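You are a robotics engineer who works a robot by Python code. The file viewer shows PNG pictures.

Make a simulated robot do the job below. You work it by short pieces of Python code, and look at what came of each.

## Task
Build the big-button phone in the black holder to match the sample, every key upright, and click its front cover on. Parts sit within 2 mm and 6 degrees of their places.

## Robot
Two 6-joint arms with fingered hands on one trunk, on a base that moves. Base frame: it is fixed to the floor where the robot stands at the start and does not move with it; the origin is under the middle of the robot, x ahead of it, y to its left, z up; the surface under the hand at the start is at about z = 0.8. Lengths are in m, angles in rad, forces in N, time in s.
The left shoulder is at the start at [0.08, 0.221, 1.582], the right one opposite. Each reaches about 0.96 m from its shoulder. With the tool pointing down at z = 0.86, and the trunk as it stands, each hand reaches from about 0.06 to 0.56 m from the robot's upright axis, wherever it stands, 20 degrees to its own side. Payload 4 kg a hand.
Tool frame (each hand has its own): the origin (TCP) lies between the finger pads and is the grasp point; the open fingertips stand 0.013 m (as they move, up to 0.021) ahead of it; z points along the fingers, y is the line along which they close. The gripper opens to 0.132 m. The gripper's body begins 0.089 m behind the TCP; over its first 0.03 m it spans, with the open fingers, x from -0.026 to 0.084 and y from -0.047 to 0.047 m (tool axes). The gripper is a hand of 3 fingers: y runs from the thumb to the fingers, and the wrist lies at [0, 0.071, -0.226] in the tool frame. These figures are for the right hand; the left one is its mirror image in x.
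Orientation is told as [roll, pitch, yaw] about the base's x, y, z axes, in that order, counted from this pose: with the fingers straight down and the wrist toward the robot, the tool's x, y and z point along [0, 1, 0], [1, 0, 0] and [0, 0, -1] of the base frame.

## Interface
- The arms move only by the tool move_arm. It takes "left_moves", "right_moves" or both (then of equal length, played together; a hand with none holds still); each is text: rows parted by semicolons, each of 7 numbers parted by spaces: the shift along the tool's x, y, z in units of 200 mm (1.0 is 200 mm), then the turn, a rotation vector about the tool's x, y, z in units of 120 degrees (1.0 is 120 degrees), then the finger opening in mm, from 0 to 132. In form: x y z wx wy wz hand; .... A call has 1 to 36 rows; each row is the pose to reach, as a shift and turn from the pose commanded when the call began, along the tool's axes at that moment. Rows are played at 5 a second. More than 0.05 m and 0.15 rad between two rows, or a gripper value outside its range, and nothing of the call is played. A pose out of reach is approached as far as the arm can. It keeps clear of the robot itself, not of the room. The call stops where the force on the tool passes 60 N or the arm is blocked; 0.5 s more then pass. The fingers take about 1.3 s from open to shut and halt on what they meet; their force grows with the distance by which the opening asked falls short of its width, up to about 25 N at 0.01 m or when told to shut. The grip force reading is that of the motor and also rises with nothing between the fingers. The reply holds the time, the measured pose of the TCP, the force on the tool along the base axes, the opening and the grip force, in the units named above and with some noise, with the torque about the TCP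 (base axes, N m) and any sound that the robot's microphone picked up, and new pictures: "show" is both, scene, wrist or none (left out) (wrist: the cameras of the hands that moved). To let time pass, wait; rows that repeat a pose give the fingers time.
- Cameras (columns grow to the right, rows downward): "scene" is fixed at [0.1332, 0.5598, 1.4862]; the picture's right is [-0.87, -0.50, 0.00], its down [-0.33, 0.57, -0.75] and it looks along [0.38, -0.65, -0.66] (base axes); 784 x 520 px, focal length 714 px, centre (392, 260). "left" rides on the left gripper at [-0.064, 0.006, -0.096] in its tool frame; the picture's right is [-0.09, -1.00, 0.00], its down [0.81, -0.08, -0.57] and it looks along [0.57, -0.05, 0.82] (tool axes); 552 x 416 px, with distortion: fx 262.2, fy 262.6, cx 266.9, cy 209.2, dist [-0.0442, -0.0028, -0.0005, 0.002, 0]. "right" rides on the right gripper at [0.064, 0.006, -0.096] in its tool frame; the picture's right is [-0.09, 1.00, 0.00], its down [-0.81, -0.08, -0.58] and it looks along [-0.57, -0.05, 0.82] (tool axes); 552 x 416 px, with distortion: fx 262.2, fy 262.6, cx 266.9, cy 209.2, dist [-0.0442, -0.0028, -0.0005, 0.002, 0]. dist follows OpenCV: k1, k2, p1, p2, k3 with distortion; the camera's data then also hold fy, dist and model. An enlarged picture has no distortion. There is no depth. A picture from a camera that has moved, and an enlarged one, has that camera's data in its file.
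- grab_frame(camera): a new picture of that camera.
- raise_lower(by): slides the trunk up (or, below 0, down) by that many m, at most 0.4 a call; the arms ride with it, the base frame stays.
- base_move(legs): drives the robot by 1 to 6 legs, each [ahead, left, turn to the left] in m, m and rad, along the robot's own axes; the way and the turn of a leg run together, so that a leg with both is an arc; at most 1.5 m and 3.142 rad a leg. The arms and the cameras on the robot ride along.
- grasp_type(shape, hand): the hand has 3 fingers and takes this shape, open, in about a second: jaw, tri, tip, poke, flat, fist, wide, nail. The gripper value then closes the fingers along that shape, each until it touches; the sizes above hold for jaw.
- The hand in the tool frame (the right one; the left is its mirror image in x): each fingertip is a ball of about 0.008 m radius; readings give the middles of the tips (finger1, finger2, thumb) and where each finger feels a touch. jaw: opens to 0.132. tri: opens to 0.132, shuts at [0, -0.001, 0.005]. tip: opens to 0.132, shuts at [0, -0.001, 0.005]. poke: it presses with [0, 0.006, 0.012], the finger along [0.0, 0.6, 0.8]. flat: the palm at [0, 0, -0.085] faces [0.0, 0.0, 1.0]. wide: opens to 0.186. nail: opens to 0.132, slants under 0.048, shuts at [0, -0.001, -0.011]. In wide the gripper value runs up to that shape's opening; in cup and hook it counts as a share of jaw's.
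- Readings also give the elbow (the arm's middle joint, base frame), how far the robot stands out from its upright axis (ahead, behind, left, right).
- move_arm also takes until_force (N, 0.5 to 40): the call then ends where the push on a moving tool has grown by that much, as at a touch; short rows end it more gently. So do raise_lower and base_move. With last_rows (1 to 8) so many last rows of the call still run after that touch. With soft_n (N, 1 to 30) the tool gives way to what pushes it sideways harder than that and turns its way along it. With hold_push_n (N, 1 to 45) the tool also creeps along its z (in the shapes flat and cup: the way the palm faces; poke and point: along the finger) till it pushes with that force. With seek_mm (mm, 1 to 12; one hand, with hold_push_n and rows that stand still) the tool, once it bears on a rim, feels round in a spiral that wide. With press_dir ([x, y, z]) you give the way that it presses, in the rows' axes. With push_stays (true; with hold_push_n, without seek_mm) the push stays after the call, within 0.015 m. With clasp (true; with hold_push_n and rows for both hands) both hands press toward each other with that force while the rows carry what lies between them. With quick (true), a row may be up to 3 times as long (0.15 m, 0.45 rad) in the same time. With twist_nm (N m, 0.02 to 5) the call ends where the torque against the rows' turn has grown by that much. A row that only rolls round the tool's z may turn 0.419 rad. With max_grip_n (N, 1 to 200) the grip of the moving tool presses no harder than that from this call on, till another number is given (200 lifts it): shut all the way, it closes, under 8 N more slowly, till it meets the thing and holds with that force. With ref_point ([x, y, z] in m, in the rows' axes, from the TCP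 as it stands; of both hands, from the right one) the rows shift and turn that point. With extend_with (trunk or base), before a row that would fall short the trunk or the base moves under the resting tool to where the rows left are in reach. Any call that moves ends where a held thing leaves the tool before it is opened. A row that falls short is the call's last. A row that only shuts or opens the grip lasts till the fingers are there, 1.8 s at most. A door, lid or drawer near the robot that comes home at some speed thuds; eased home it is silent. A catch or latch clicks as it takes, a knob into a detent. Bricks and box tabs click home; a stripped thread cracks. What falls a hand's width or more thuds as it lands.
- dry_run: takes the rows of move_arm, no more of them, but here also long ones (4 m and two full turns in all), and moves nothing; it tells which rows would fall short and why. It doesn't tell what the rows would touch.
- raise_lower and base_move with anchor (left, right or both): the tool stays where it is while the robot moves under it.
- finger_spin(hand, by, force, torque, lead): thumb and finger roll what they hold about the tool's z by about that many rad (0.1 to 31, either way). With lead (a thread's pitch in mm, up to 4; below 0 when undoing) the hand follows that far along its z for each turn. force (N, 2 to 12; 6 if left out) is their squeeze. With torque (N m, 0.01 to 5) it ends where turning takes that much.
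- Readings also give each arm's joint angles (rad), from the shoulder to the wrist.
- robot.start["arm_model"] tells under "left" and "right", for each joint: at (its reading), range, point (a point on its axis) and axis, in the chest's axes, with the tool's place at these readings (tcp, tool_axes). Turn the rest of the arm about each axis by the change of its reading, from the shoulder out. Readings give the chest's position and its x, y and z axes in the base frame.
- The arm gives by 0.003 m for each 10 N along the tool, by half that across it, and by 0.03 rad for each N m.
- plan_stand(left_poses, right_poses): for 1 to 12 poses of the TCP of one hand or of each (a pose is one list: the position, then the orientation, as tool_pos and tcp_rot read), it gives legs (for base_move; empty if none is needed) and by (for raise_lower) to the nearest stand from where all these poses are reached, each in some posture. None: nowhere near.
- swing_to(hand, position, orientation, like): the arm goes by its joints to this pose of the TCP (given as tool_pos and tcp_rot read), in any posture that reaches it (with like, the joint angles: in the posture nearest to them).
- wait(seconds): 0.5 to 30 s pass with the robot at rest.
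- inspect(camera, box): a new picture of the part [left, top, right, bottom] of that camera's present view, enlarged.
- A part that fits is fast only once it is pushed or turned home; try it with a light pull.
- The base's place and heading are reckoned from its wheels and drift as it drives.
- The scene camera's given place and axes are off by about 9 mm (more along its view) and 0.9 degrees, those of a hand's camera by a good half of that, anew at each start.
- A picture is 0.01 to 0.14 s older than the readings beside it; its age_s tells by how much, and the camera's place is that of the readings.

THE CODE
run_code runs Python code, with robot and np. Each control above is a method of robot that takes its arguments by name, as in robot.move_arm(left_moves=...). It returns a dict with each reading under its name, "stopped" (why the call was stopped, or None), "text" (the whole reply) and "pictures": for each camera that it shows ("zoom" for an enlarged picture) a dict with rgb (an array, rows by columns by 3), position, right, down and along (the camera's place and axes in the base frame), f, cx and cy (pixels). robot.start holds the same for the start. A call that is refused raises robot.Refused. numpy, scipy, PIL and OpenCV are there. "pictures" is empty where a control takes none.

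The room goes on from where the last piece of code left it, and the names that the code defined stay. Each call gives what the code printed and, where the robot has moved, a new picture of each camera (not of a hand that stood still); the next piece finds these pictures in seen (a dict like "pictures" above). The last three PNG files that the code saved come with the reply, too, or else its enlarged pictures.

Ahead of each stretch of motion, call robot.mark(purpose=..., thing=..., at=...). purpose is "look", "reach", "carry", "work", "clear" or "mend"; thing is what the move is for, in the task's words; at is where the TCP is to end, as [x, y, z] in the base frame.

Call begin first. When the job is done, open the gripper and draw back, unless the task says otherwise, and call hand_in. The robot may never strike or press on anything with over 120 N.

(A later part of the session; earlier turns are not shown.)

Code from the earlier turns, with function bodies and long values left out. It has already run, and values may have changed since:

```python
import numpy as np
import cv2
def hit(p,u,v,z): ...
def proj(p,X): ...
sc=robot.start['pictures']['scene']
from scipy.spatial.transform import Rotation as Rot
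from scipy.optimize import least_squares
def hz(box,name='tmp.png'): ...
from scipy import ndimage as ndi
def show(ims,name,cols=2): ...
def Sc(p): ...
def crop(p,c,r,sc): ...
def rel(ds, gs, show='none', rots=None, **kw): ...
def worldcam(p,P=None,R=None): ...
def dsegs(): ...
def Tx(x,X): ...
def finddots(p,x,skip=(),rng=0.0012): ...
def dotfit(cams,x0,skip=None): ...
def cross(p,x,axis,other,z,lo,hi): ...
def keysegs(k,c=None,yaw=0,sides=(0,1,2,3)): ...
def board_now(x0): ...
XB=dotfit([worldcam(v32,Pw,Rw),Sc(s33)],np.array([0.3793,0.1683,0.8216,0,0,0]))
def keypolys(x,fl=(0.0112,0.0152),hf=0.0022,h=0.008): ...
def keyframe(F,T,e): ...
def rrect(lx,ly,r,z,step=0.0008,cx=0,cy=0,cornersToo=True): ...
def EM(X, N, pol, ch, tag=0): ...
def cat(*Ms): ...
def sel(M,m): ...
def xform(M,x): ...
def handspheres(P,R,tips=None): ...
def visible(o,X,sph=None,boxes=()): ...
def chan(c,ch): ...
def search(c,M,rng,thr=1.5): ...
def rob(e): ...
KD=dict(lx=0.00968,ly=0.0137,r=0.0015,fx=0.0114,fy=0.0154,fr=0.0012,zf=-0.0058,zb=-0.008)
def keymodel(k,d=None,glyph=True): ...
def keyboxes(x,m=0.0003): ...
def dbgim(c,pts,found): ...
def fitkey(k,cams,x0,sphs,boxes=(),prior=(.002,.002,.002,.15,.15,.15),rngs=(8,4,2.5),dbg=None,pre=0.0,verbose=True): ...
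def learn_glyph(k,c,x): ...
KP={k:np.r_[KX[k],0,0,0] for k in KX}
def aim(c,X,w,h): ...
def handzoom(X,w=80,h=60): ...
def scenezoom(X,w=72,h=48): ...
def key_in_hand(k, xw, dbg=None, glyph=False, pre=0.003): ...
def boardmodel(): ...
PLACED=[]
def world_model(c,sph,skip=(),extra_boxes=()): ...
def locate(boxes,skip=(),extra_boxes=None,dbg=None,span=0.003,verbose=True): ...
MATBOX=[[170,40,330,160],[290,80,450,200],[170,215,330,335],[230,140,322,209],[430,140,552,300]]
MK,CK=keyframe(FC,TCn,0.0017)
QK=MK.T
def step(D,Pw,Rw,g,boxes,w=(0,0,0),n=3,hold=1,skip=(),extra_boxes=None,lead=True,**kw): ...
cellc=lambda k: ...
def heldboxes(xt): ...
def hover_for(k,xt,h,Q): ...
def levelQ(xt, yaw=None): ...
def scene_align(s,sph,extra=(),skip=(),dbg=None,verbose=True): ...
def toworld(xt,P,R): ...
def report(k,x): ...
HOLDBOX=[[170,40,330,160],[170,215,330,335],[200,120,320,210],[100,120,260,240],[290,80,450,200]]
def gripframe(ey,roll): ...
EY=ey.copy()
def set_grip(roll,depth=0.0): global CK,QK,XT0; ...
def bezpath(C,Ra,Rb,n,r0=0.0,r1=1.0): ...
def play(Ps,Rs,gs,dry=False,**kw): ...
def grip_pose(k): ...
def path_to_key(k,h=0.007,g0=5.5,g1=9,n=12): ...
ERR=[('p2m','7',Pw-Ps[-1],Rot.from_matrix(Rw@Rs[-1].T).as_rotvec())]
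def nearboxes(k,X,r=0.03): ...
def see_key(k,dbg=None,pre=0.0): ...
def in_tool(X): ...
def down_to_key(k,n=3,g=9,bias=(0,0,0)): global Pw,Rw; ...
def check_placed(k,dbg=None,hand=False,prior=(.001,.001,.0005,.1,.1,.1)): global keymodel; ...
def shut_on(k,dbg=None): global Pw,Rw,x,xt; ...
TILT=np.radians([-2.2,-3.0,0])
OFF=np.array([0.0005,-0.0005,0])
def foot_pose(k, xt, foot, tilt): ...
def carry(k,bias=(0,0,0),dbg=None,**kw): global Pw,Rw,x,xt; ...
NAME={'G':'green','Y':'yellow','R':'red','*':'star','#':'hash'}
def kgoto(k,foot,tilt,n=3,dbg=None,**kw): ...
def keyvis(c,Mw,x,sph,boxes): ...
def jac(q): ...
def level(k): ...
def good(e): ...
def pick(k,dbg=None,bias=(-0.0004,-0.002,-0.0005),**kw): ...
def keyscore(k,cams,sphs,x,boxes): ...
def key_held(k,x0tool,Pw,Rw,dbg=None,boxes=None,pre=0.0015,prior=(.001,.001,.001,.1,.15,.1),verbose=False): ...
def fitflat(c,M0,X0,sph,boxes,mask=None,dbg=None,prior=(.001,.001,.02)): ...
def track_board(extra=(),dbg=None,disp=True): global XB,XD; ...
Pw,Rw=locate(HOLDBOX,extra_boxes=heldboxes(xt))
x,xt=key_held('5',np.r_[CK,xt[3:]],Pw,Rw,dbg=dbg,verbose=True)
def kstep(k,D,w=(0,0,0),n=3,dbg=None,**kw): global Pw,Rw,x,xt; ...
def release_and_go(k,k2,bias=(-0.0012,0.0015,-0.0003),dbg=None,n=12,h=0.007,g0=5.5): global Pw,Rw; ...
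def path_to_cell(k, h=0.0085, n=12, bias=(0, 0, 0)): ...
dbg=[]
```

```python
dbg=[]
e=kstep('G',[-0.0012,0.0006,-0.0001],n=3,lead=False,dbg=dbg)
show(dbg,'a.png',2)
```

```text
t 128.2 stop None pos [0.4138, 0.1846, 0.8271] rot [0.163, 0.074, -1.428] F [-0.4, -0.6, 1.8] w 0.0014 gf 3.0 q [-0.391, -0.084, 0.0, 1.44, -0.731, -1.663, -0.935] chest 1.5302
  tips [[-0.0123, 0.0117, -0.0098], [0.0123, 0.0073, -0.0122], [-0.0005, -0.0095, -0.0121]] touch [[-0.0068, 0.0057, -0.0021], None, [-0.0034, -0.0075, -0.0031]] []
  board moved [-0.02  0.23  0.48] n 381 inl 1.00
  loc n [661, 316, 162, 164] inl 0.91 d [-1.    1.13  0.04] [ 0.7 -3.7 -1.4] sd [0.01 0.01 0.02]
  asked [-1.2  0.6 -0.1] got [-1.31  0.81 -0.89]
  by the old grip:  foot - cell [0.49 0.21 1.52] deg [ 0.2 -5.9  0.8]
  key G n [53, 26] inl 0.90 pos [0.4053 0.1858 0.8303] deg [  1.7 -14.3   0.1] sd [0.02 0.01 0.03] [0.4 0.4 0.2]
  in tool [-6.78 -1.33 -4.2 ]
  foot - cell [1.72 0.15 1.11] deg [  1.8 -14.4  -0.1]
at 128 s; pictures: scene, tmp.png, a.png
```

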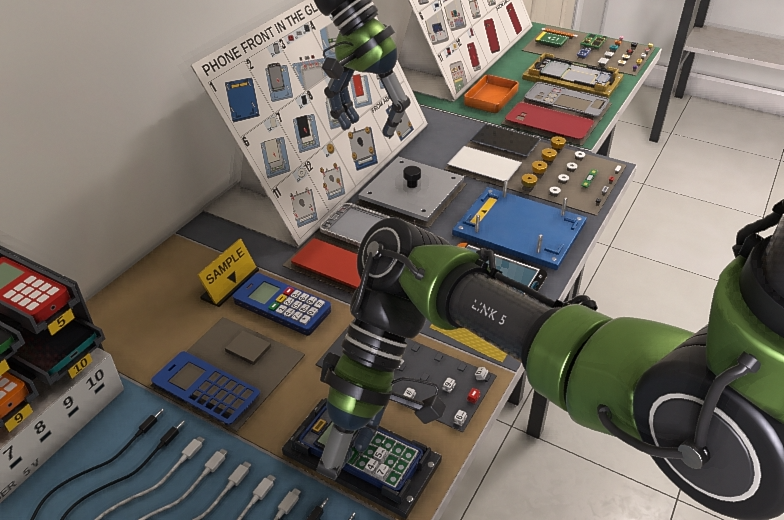

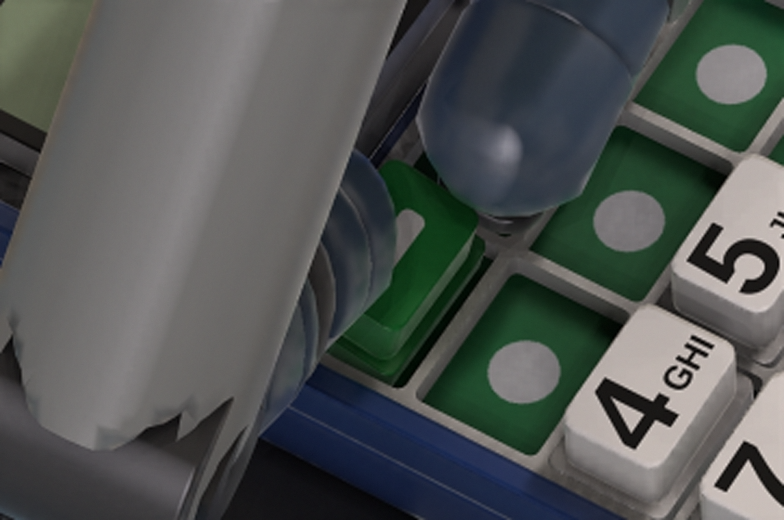

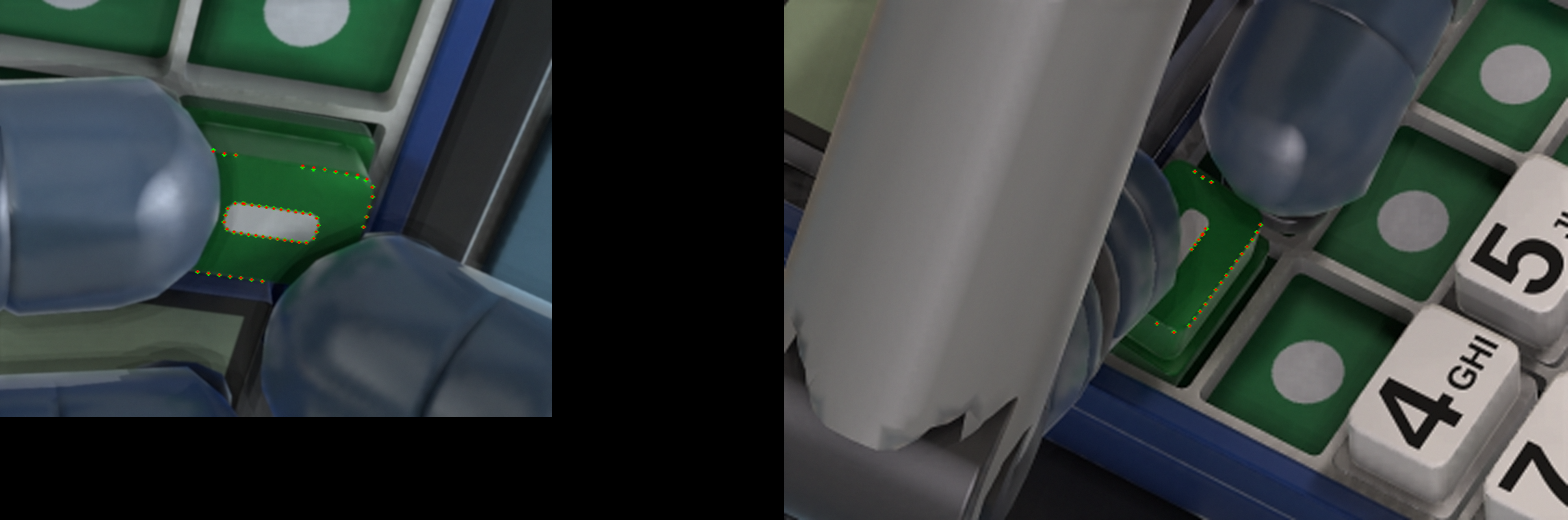

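```python
robot.mark(purpose='mend',thing='key green',at=[float(v) for v in Pw+[-0.0005,0,0.0015]])
def kpath(k,legs,dbg=None):
    # legs: (foot shift, turn about the foot) rows, all from the present pose
    global Pw,Rw,x,xt
    foot=Tx(x,[0,0,KD['zb']]);P0=Pw.copy();ds=[];ws=[]
    for D,w in legs:M=Rot.from_rotvec(w).as_matrix();ds.append(np.array(D)+(M-np.eye(3))@(Pw-foot));ws.append(np.array(w,float))
    r=rel(ds+ds[-1:],[0]*(len(ds)+1),rots=ws+ws[-1:])
    Pw=Pw+ds[-1];Rw=M@Rw;track_board(keyboxes(toworld(xt,Pw,Rw),0.003),disp=False)
    Pw,Rw=locate(HOLDBOX,extra_boxes=heldboxes(xt));print('  asked',(ds[-1]*1e3).round(2),'got',((Pw-P0)*1e3).round(2))
    print('  by the old grip:',end='');report(k,toworld(xt,Pw,Rw))
    x,xt=key_held(k,xt,Pw,Rw,dbg=dbg);return report(k,x)
dbg=[]
e=kpath('G',[([0,0,0.0014],[0,0,0]),([-0.0008,0,0.0021],[0,0.05,0]),([-0.0015,-0.0001,0.0021],[0,0.10,0])],dbg)
show(dbg,'a.png',2)
```

```text
t 129.4 stop None pos [0.4126, 0.1847, 0.8281] rot [0.063, 0.088, -1.437] F [0.1, 0.6, 0.0] w 0.0013 gf 2.7 q [-0.37, -0.037, 0.0, 1.407, -0.709, -1.721, -1.026] chest 1.5302
  tips [[-0.0123, 0.0117, -0.0098], [0.0123, 0.0073, -0.0122], [-0.0005, -0.0095, -0.0121]] touch [[-0.007, 0.0066, -0.0025], None, [-0.0048, -0.0083, -0.0023]] []
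  board moved [-0.1  -0.13 -1.31] n 382 inl 1.00
  loc n [683, 300, 171, 145] inl 0.93 d [-1.12  0.76  1.74] [-0.3 -4.7 -1.4] sd [0.01 0.01 0.02]
  asked [-1.07 -0.1   1.53] got [-1.32 -0.27  2.7 ]
  by the old grip:  foot - cell [0.05 0.05 4.38] deg [ 1.7 -8.7 -0.1]
  key G n [93, 85] inl 0.57 pos [0.4043 0.1855 0.834 ] deg [ 0.1 -2.5  2. ] sd [0.02 0.01 0.03] [0.2 0.2 0.2]
  in tool [-6.79 -1.36 -4.53]
  foot - cell [-0.81 -0.15  4.63] deg [ 0.2 -2.6  1.9]
at 129 s; pictures: scene, left, tmp.png, a.png
```

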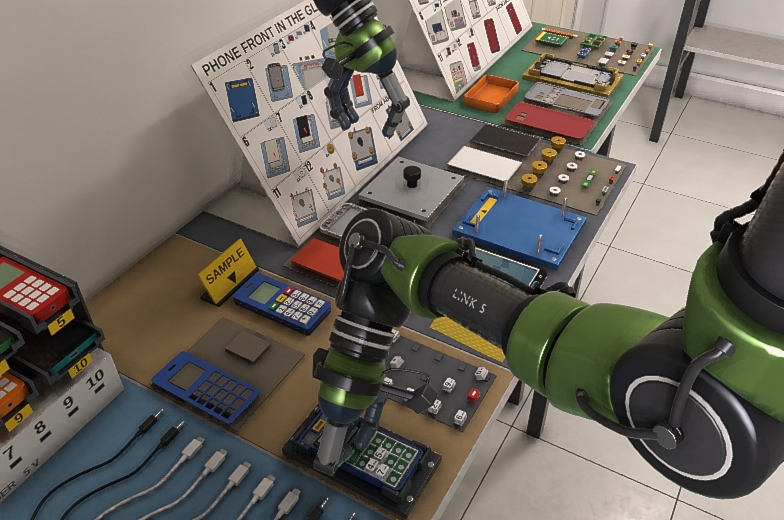

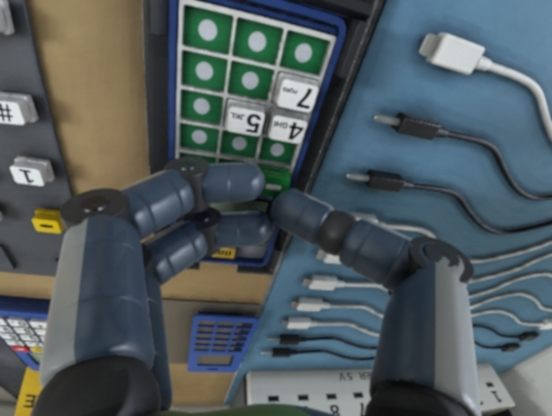

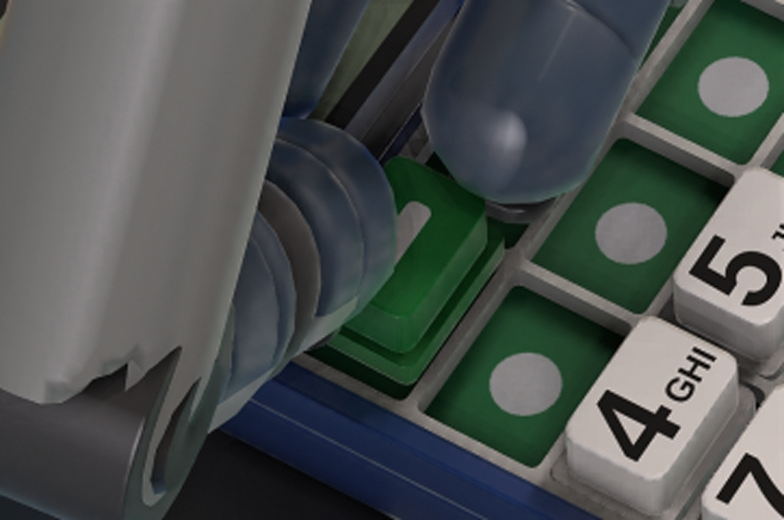

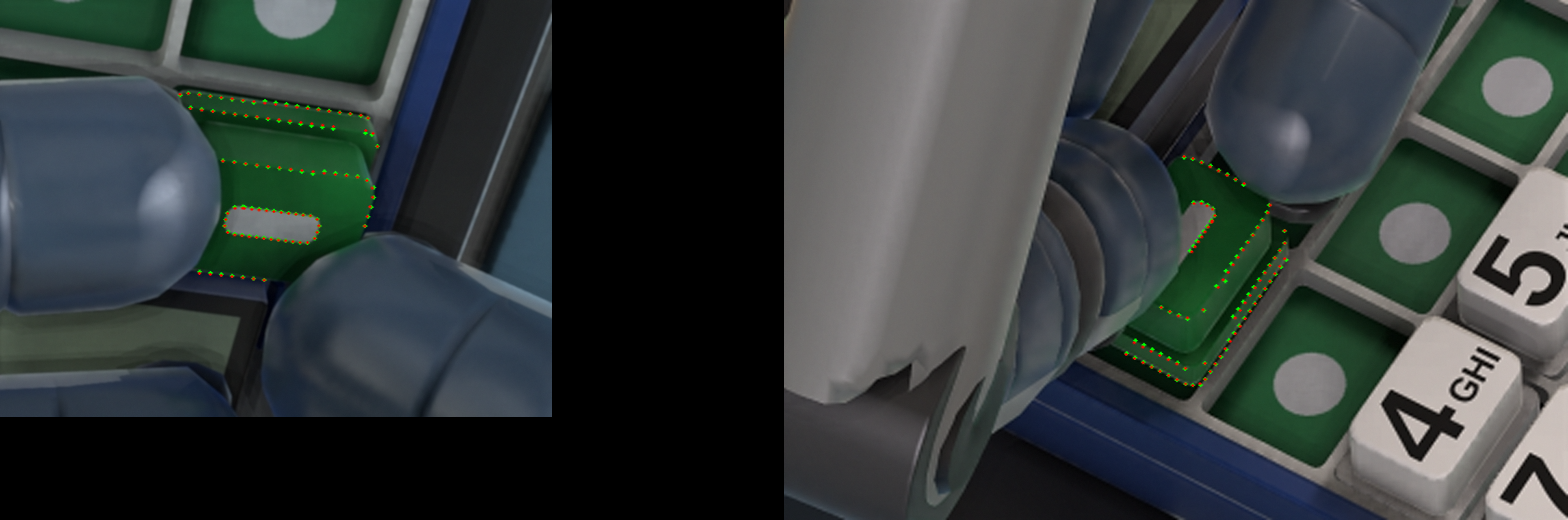

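```python
robot.mark(purpose='carry',thing='key green',at=[float(v) for v in Pw+[0.0008,0,-0.003]])
dbg=[]
e=kgoto('G',[-0.0001,-0.0001,0.0019],np.radians([-1,-2.6,0.4]),dbg=dbg)
show(dbg,'a.png',2)
```

```text
t 130.3 stop None pos [0.4143, 0.1856, 0.8252] rot [0.061, 0.07, -1.469] F [-0.4, 0.0, 0.5] w 0.0013 gf 2.8 q [-0.36, -0.044, 0.0, 1.407, -0.703, -1.681, -1.049] chest 1.5302
  tips [[-0.0123, 0.0117, -0.0098], [0.0123, 0.0073, -0.0122], [-0.0005, -0.0095, -0.0121]] touch [[-0.0073, 0.0059, -0.0039], None, [-0.0038, -0.0078, -0.0021]] []
  board moved [0.07 0.06 0.34] n 381 inl 1.00
  loc n [670, 289, 166, 142] inl 0.90 d [-1.5   0.05  0.97] [-2.3 -5.2  0.8] sd [0.01 0.01 0.02]
  asked [ 0.71 -0.05 -2.73] got [ 1.32  0.19 -3.68]
  by the old grip:  foot - cell [0.45 0.09 0.95] deg [-0.9 -2.6  0.2]
  key G n [63, 45] inl 0.72 pos [0.4057 0.186  0.8303] deg [-2.2 -0.9 -0.8] sd [0.02 0.02 0.03] [0.3 0.2 0.2]
  in tool [-6.71 -1.39 -4.49]
  foot - cell [ 0.3  -0.03  0.91] deg [-2.1 -1.  -0.9]
at 130 s; pictures: scene, left, tmp.png, a.png
```

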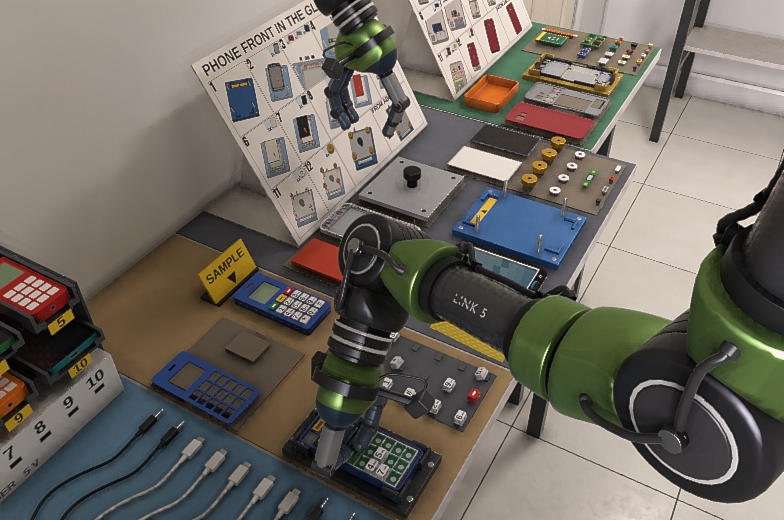

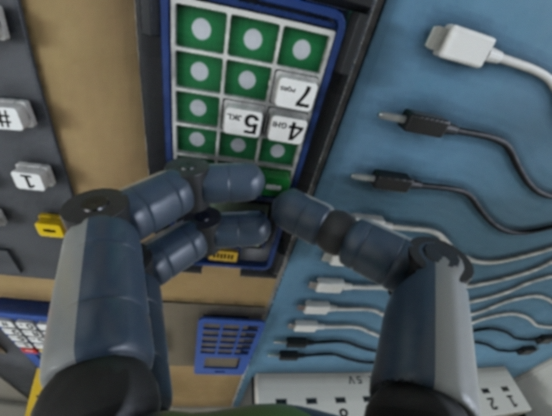

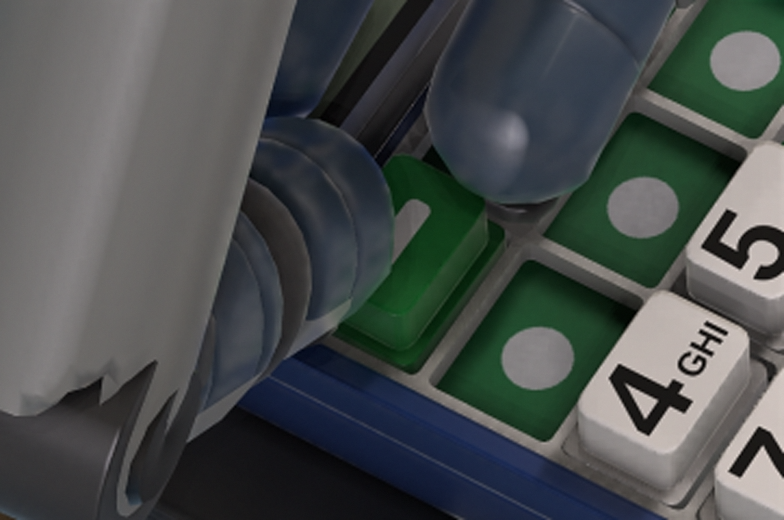

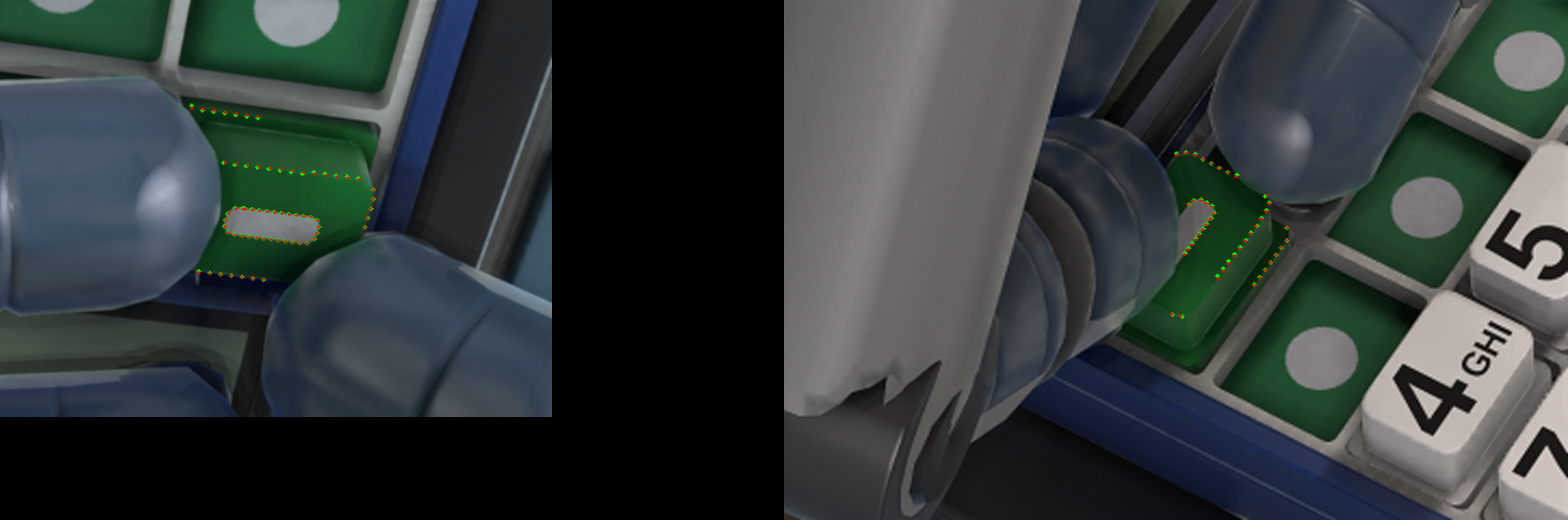

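```python
def lean_pose(cx,cy,ang,yaw,zmat=0.8038):
    M=Rot.from_rotvec([0,0,yaw])*Rot.from_rotvec([0,ang,0]);edge=M.apply([KD['fx']/2,0,KD['zb']])
    return np.r_[cx,cy,zmat-edge[2],M.as_rotvec()]
def fit_lean(k,cx,cy,cams,sps,dbg=None):
    res=[]
    for dx in np.arange(-0.003,0.0031,0.001):
        for dy in(-0.002,-0.001,0,0.001,0.002):
            for a in(0.25,0.35,0.45):
                for yw in (-0.1,0,0.1):
                    X=lean_pose(cx+dx,cy+dy,a,yw);Mw=xform(keymodel(k),X);t=0
                    for c,sp in zip(cams,sps):
                        M=sel(Mw,keyvis(c,Mw,X,None,()));M=sel(M,slice(None,None,2))
                        if '_g' not in c:c['_g']=np.gradient(ndi.gaussian_filter(chan(c,3),3.5))
                        uv=proj(c,M['X']);n=proj(c,M['X']+1e-4*M['N'])-uv;n/=np.linalg.norm(n,axis=1)[:,None]
                        t+=np.clip(np.abs(sum(ndi.map_coordinates(g,[uv[:,1],uv[:,0]],order=1)*n[:,1-j] for j,g in enumerate(c['_g']))),0,5).mean()
                    res.append((t,X))
    res.sort(key=lambda a:-a[0]);out=[]
    for t,X in res[:6]:
        y=fitkey(k,cams,X,sps,(),prior=(.002,.002,.0004,.1,.2,.2),verbose=False);out.append((keyscore(k,cams,sps,y,()).sum(),y))
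        print('  ',round(out[-1][0],2),y[:3].round(4),np.degrees(y[3:]).round(1))
    y=max(out,key=lambda a:a[0])[1];return fitkey(k,cams,y,sps,(),prior=(.002,.002,.0004,.1,.2,.2),rngs=(2.5,),dbg=dbg)
dbg=[];LEAN={}
for k,(cx,cy) in {'*':(0.437,0.032),'0':(0.336,-0.005)}.items():
    s=scenezoom(np.array([cx,cy,0.81]),48,32);LEAN[k]=fit_lean(k,cx,cy,[s],[None],dbg)
show(dbg,'a.png',2)
```

```text
2.64 [0.4393 0.0317 0.8133] [ 1.1 26.8 -2.2]
   2.65 [0.4393 0.0317 0.8133] [ 1.1 26.8 -2.2]
   2.65 [0.4394 0.0315 0.8131] [ 1.1 26.8 -2.2]
   2.65 [0.4394 0.0315 0.8131] [ 1.1 26.7 -2.2]
   2.65 [0.4393 0.0316 0.8133] [ 1.1 26.8 -2.2]
   2.64 [0.4393 0.0316 0.8133] [ 1.1 26.8 -2.2]
  key * n [120] inl 0.83 pos [0.4394 0.0315 0.8131] deg [ 1.1 26.8 -2.2] sd [0.15 0.26 0.35] [0.2 0.1 0.2]
   2.39 [ 0.3385 -0.0048  0.8135] [-0.6 32.1  3.6]
   2.42 [ 0.3386 -0.0051  0.8132] [-0.5 31.7  3.5]
   2.42 [ 0.3385 -0.0049  0.8134] [-0.5 31.7  3.5]
   2.27 [ 0.3386 -0.0053  0.8132] [ 0.7 31.3  4. ]
   1.25 [ 0.3377 -0.0064  0.8132] [-1.1 13.9  2.9]
   0.94 [ 0.3369 -0.0061  0.8131] [ 0.3 22.5  3.8]
  key 0 n [118] inl 0.75 pos [ 0.3386 -0.005   0.8133] deg [-0.5 31.7  3.5] sd [0.1  0.29 0.35] [0.2 0.1 0.2]
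at 130 s; pictures: tmp.png, a.png
```

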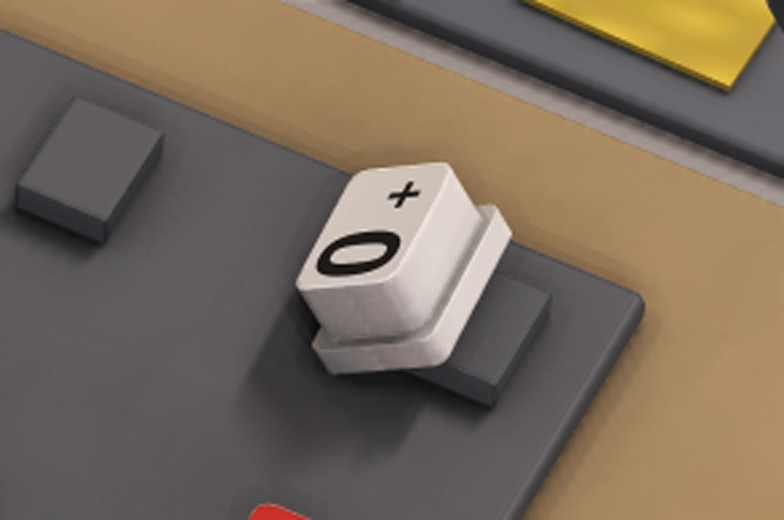

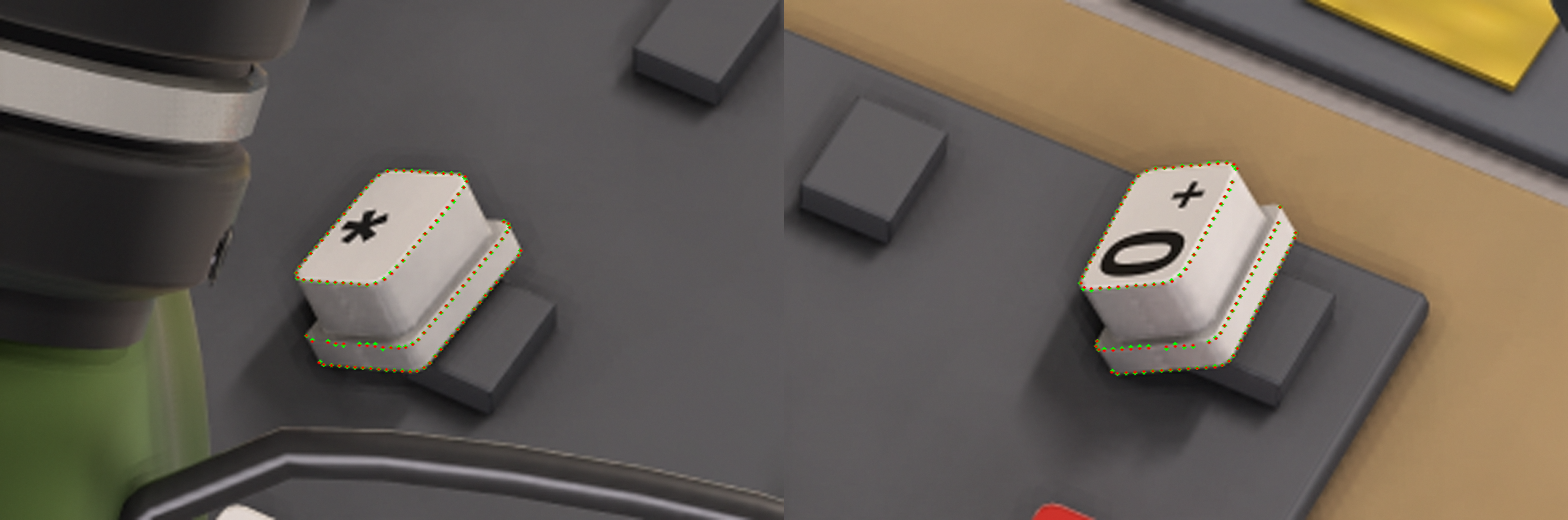

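```python
s=scenezoom(np.array([0.479,-0.092,0.865]),180,120)
a=np.linspace(0,2*np.pi,60);pts=np.concatenate([np.c_[0.479+0.016*np.cos(a),-0.092+0.016*np.sin(a),z+0*a] for z in(0.802,0.85,0.875)])
im1=dbgim(s,proj(s,pts),[])
c=worldcam(hz([20,130,280,326]),Pw,Rw)
def ring(c,C,r):
    d=C-c['position'];d/=np.linalg.norm(d);u=np.cross(d,[0,0,1.]);u/=np.linalg.norm(u);v=np.cross(d,u)
    return proj(c,C+r*(np.cos(a)[:,None]*u+np.sin(a)[:,None]*v))
pp=np.concatenate([ring(c,Pw+Rw@np.array(p),r) for p,r in[((-0.012,0.0505,-0.047),0.012),((-0.012,0.033,-0.0155),0.009),((-0.0123,0.0117,-0.0098),0.008),((0.012,0.049,-0.047),0.012)]])
im2=dbgim(c,pp,[])
s2=scenezoom(Pw+[0,-0.02,0.04],150,100)
pp=np.concatenate([ring(s2,Pw+Rw@np.array(p),r) for p,r in[((-0.012,0.0505,-0.047),0.012),((-0.012,0.033,-0.0155),0.009),((-0.0123,0.0117,-0.0098),0.008)]])
show([im1,im2,dbgim(s2,pp,[])],'a.png',2)
```

```text
at 130 s; pictures: tmp.png, a.png
```

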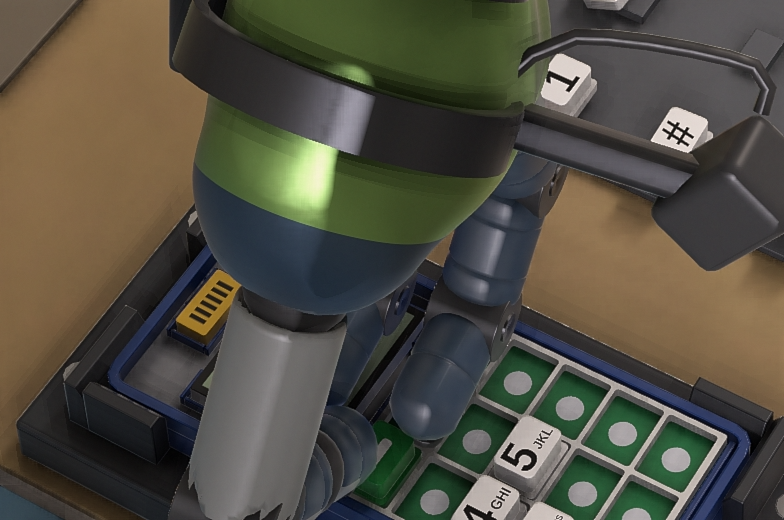

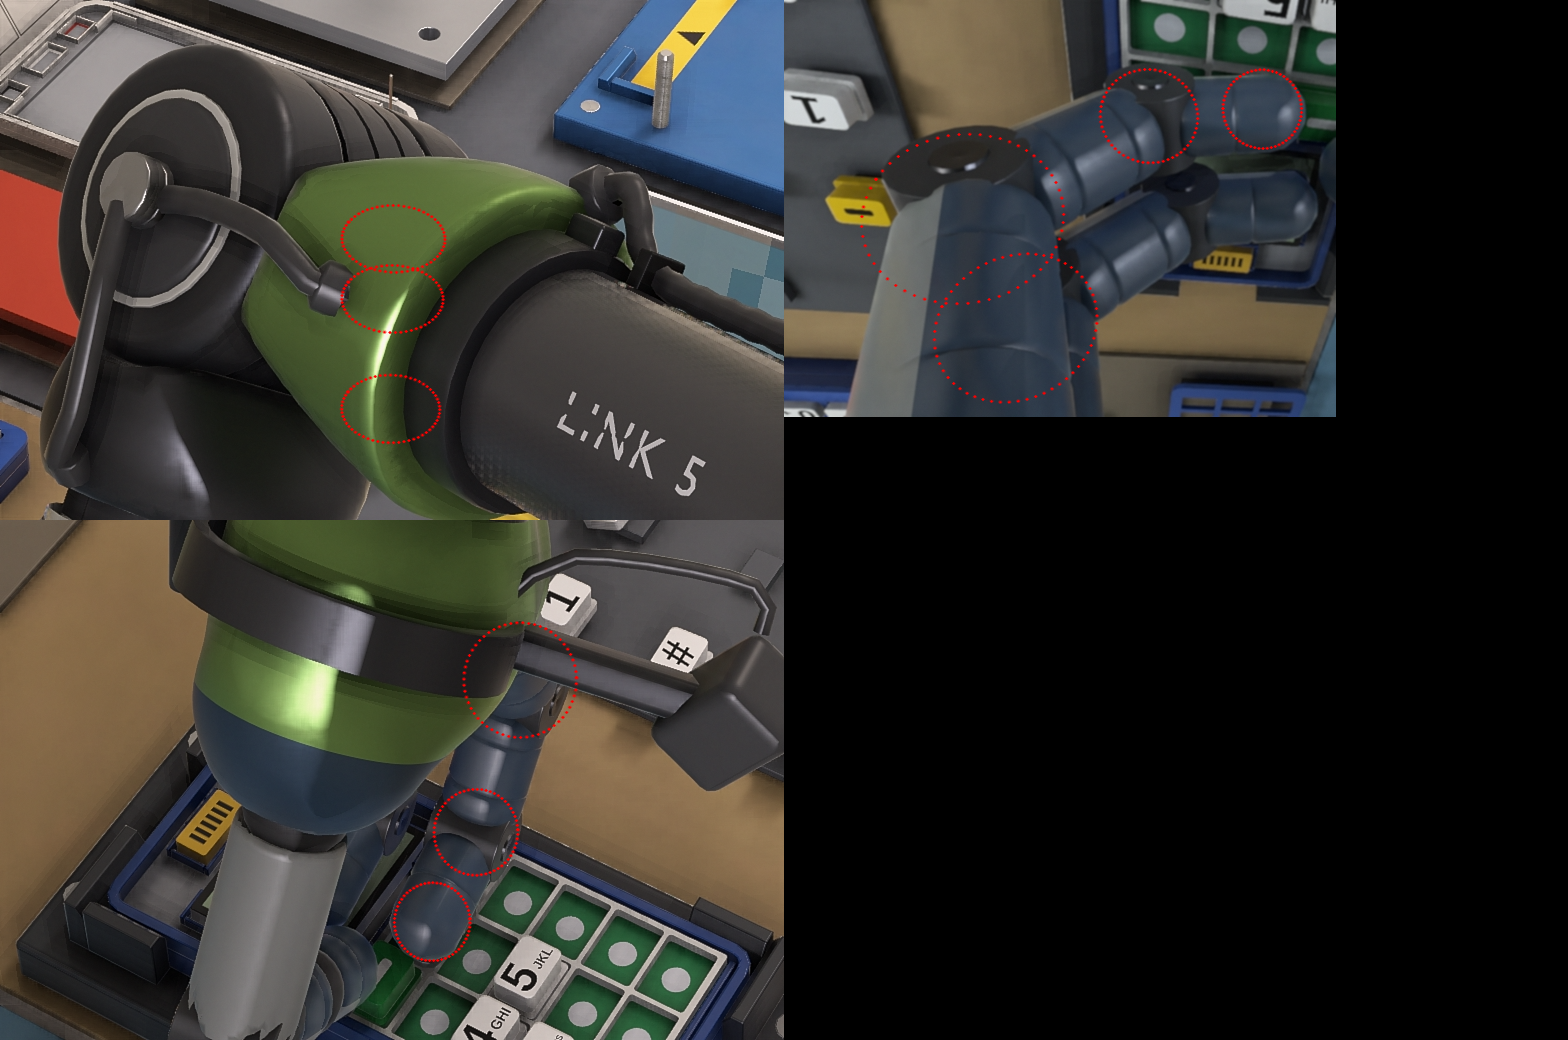

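```python
for k in LEAN:KP[k]=LEAN[k].copy()
for k in '*0':
    s=scenezoom(KP[k][:3],48,32);print(k,learn_glyph(k,s,KP[k]))
dbg=[]
print(release_and_go('G','3',bias=(-0.001,0.007,0),h=0.009,dbg=dbg))
show(dbg,'a.png',2) if dbg else None
```

```text
* 29
0 74
every row is in reach
t 131.1 stop None pos [0.4145, 0.1855, 0.8253] rot [0.064, 0.07, -1.466] F [-0.3, 0.6, 0.8] w 0.0054 gf 0.0 q [-0.36, -0.045, 0.0, 1.408, -0.703, -1.681, -1.047] chest 1.5302
t 134.5 stop None pos [0.4717, -0.0003, 0.819] rot [0.117, 0.142, -1.427] F [0.6, 0.0, -0.2] w 0.0094 gf 0.0 q [-0.712, 0.473, 0.0, 0.651, -0.599, -1.738, -0.588] chest 1.5299
  board moved [0.04 0.09 1.1 ] n 508 inl 1.00
  display moved [ 0.01  0.07 -0.36] n 88 inl 1.00
  loc n [23, 473, 70, 191] inl 0.83 d [-1.57 -0.78  0.47] [-1.4 -2.8 -2.7] sd [0.03 0.02 0.05]
  err [ 0.66 -1.57 -0.19] [-1.2 -3.4 -3.6]
  placed G inl 0.94 top - seat [ 0.21  0.12 -0.13] deg [ 0.1  0.3 -0.1]
  key 3 n [70, 89] inl 0.79 pos [ 0.4639 -0.0056  0.8146] deg [-0.8  0.8 -0.2] sd [0.02 0.02 0.02] [0.2 0.2 0.2]
  glyph pts 57
True
at 135 s; pictures: scene, left, tmp.png, a.png
```

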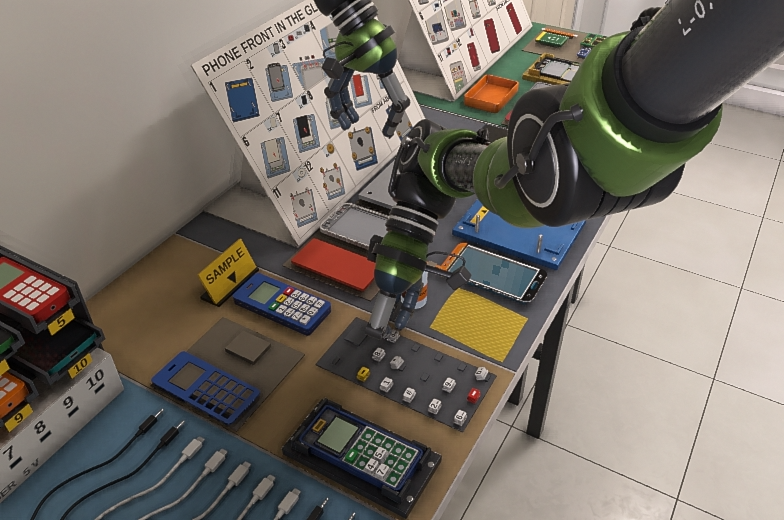

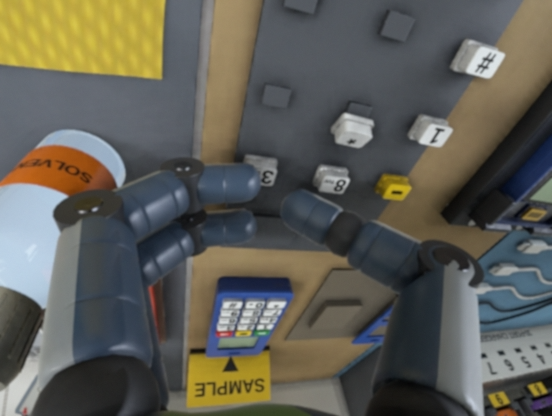

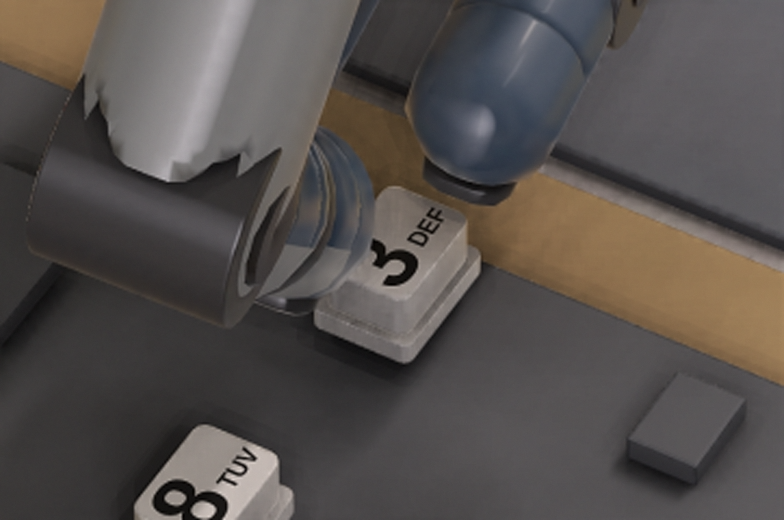

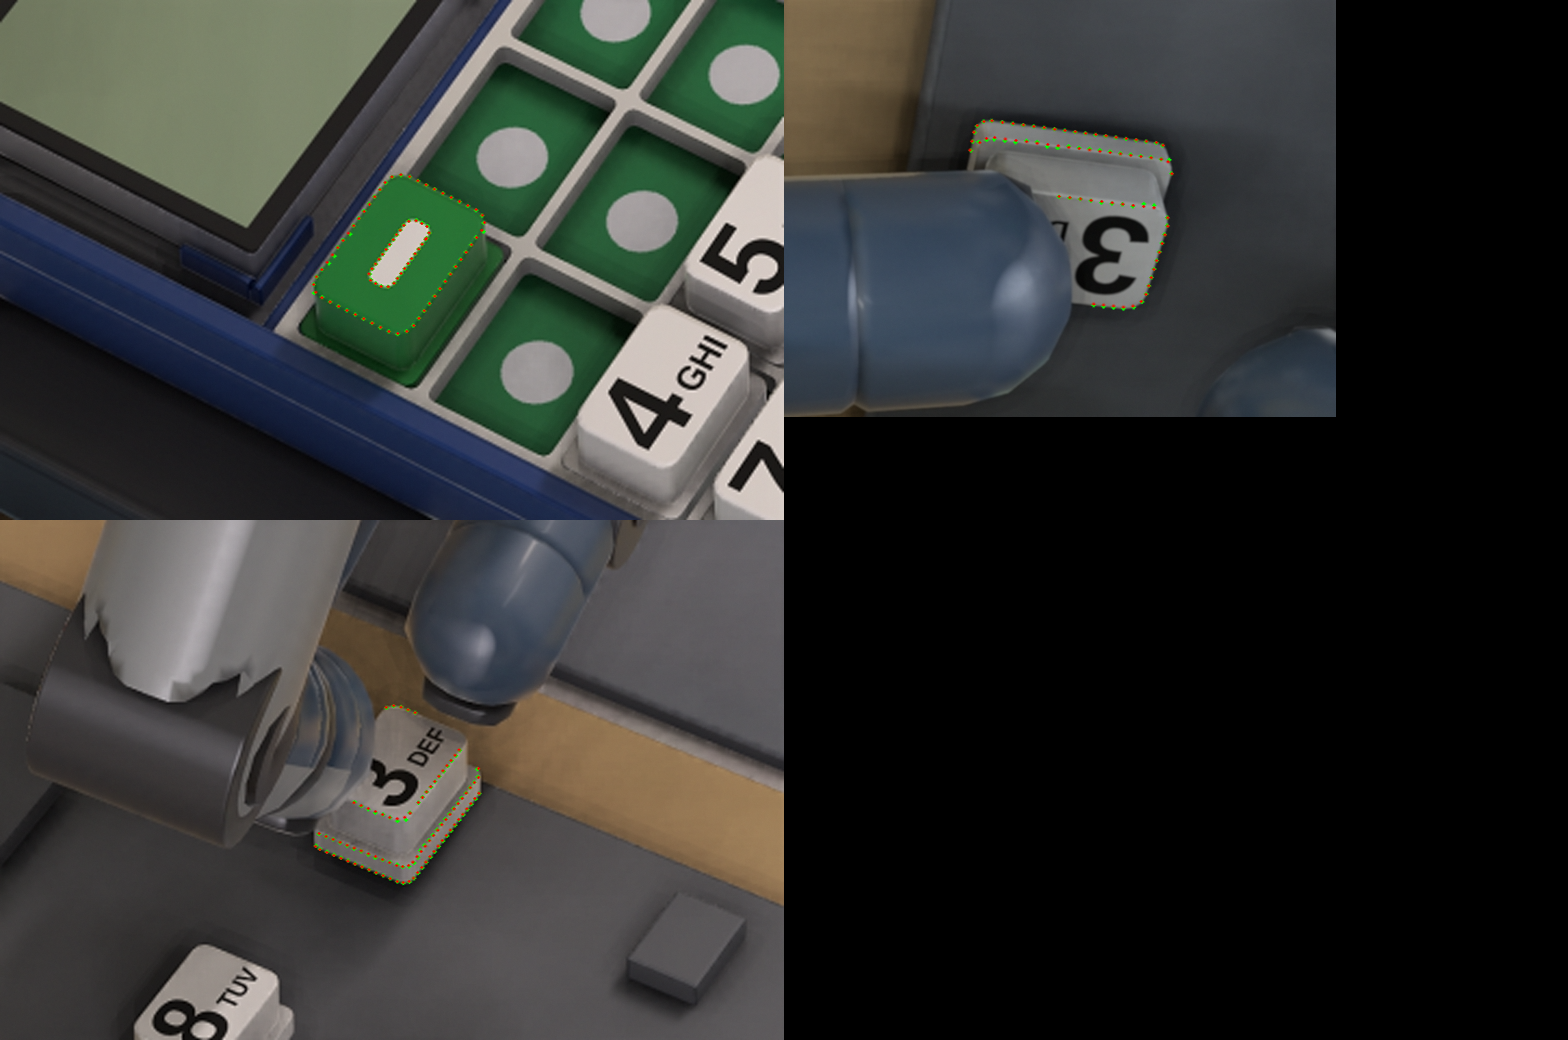

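```python
c=worldcam(hz([0,110,240,291]),Pw,Rw);s=scenezoom(np.array([0.479,-0.085,0.83]),120,80)
a=np.linspace(0,2*np.pi,80);pts=np.concatenate([np.c_[0.479+0.016*np.cos(a),-0.092+0.016*np.sin(a),z+0*a] for z in(0.803,0.83,0.86)])
c2=worldcam(hz([0,220,240,401]),Pw,Rw)
show([dbgim(c,proj(c,pts),[]),dbgim(s,proj(s,pts),[]),dbgim(c2,proj(c2,pts),[])],'a.png',2)
Pg,Q=grip_pose('3')
for p in[(-0.012,0.0505,-0.047),(0.012,0.0505,-0.047),(0.012,0.033,-0.092)]:
    X=Pg+Q@np.array(p);print(X.round(4),np.linalg.norm(X[:2]-[0.479,-0.092])-0.016-0.011)
```

```text
[ 0.4618 -0.0643  0.8491] 0.005599511225685024
[ 0.4855 -0.0613  0.8515] 0.004360806948455736
[ 0.4794 -0.0505  0.8982] 0.014473185261813546
at 135 s; pictures: tmp.png, a.png
```

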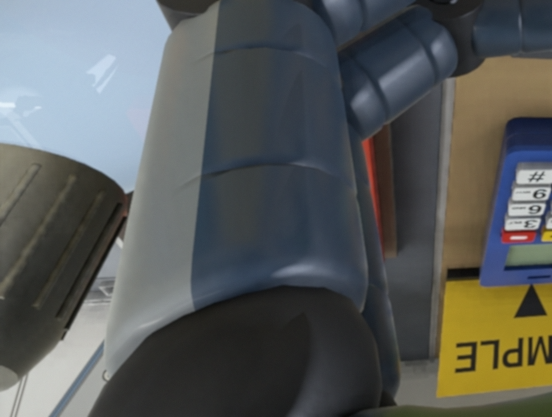

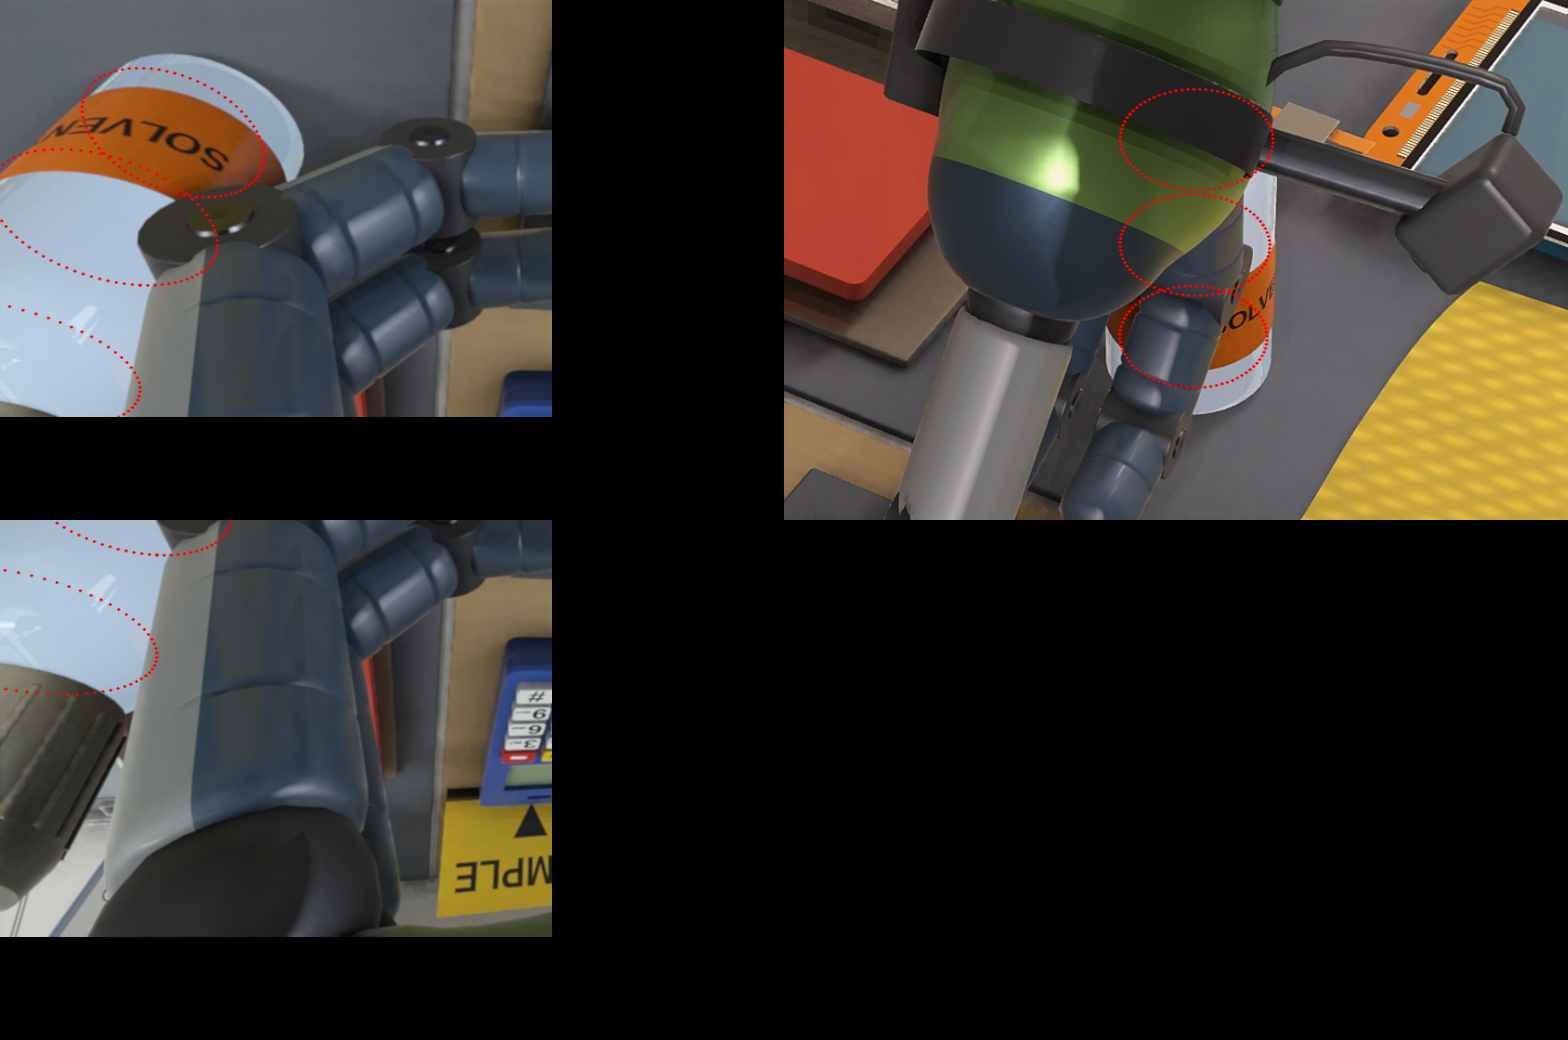

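```python
ph=[(130,62),(170,54),(220,62),(260,85),(290,115),(303,145),(297,172)];ps=[(321,365),(416,413),(456,403),(484,375),(488,355)]
def res(y):
    return np.r_[[np.linalg.norm(np.array(hit(c,u,v,y[3]))[:2]-y[:2])-y[2] for u,v in ph],[np.linalg.norm(np.array(hit(s,u,v,y[3]))[:2]-y[:2])-y[2] for u,v in ps],(y[3]-0.803)*0.2]*1e3
o=least_squares(res,[0.479,-0.088,0.017,0.803],x_scale=1e-3);print(o.x.round(4),o.fun.round(2));BOT=o.x.copy()
pts=np.concatenate([np.c_[BOT[0]+BOT[2]*np.cos(a),BOT[1]+BOT[2]*np.sin(a),z+0*a] for z in(BOT[3],0.83,0.85,0.86)])
s0=Sc(sc);im=crop(s0,proj(s0,np.r_[BOT[:2],0.86])[0],70,4) if False else None
u,v=proj(s0,np.r_[BOT[:2],0.86])[0];l,t=int(u-45),int(v-60);im=cv2.resize(sc['rgb'][t:t+120,l:l+90],None,fx=4,fy=4,interpolation=cv2.INTER_CUBIC)
for U in proj(s0,pts):cv2.circle(im,(int((U[0]-l+.5)*4),int((U[1]-t+.5)*4)),1,(255,0,0),-1)
show([dbgim(c,proj(c,pts),[]),dbgim(s,proj(s,pts),[]),im],'a.png',2)
for tilt in(0,2,3,4):
  for yaw in(-8,-4,0,4,8):
    M=Rot.from_rotvec([0,0,np.radians(yaw)]).as_matrix()@Rot.from_rotvec([-np.radians(tilt),0,0]).as_matrix();Q=M@QK;Pg=KP['3'][:3]-Q@CK
    print(tilt,yaw,[round((np.linalg.norm((Pg+Q@np.array(p))[:2]-BOT[:2])-BOT[2]-0.0105)*1e3,1) for p in[(-0.012,0.0505,-0.047),(0.012,0.0505,-0.047)]],end=' | ')
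  print()
print('now',[round((np.linalg.norm((Pw+Rw@np.array(p))[:2]-BOT[:2])-BOT[2]-0.0105)*1e3,1) for p in[(-0.012,0.0505,-0.047),(0.012,0.0505,-0.047)]])
```

```text
[ 0.4768 -0.0857  0.018   0.8034] [-0.26 -0.19  0.23 -0.1  -0.05  0.09 -0.17  0.17 -0.21  0.22  0.14  0.14  0.07]
0 -8 [np.float64(3.6), np.float64(-6.9)] | 0 -4 [np.float64(0.3), np.float64(-5.5)] | 0 0 [np.float64(-2.6), np.float64(-3.1)] | 0 4 [np.float64(-4.8), np.float64(-0.1)] | 0 8 [np.float64(-6.2), np.float64(3.3)] | 
2 -8 [np.float64(4.3), np.float64(-5.6)] | 2 -4 [np.float64(1.1), np.float64(-4.2)] | 2 0 [np.float64(-1.6), np.float64(-1.9)] | 2 4 [np.float64(-3.7), np.float64(1.0)] | 2 8 [np.float64(-5.0), np.float64(4.3)] | 
3 -8 [np.float64(4.6), np.float64(-5.0)] | 3 -4 [np.float64(1.6), np.float64(-3.5)] | 3 0 [np.float64(-1.1), np.float64(-1.2)] | 3 4 [np.float64(-3.1), np.float64(1.6)] | 3 8 [np.float64(-4.4), np.float64(4.9)] | 
4 -8 [np.float64(5.0), np.float64(-4.3)] | 4 -4 [np.float64(2.0), np.float64(-2.8)] | 4 0 [np.float64(-0.5), np.float64(-0.6)] | 4 4 [np.float64(-2.5), np.float64(2.2)] | 4 8 [np.float64(-3.7), np.float64(5.4)] | 
now [np.float64(2.4), np.float64(1.8)]
at 135 s; pictures: a.png
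```

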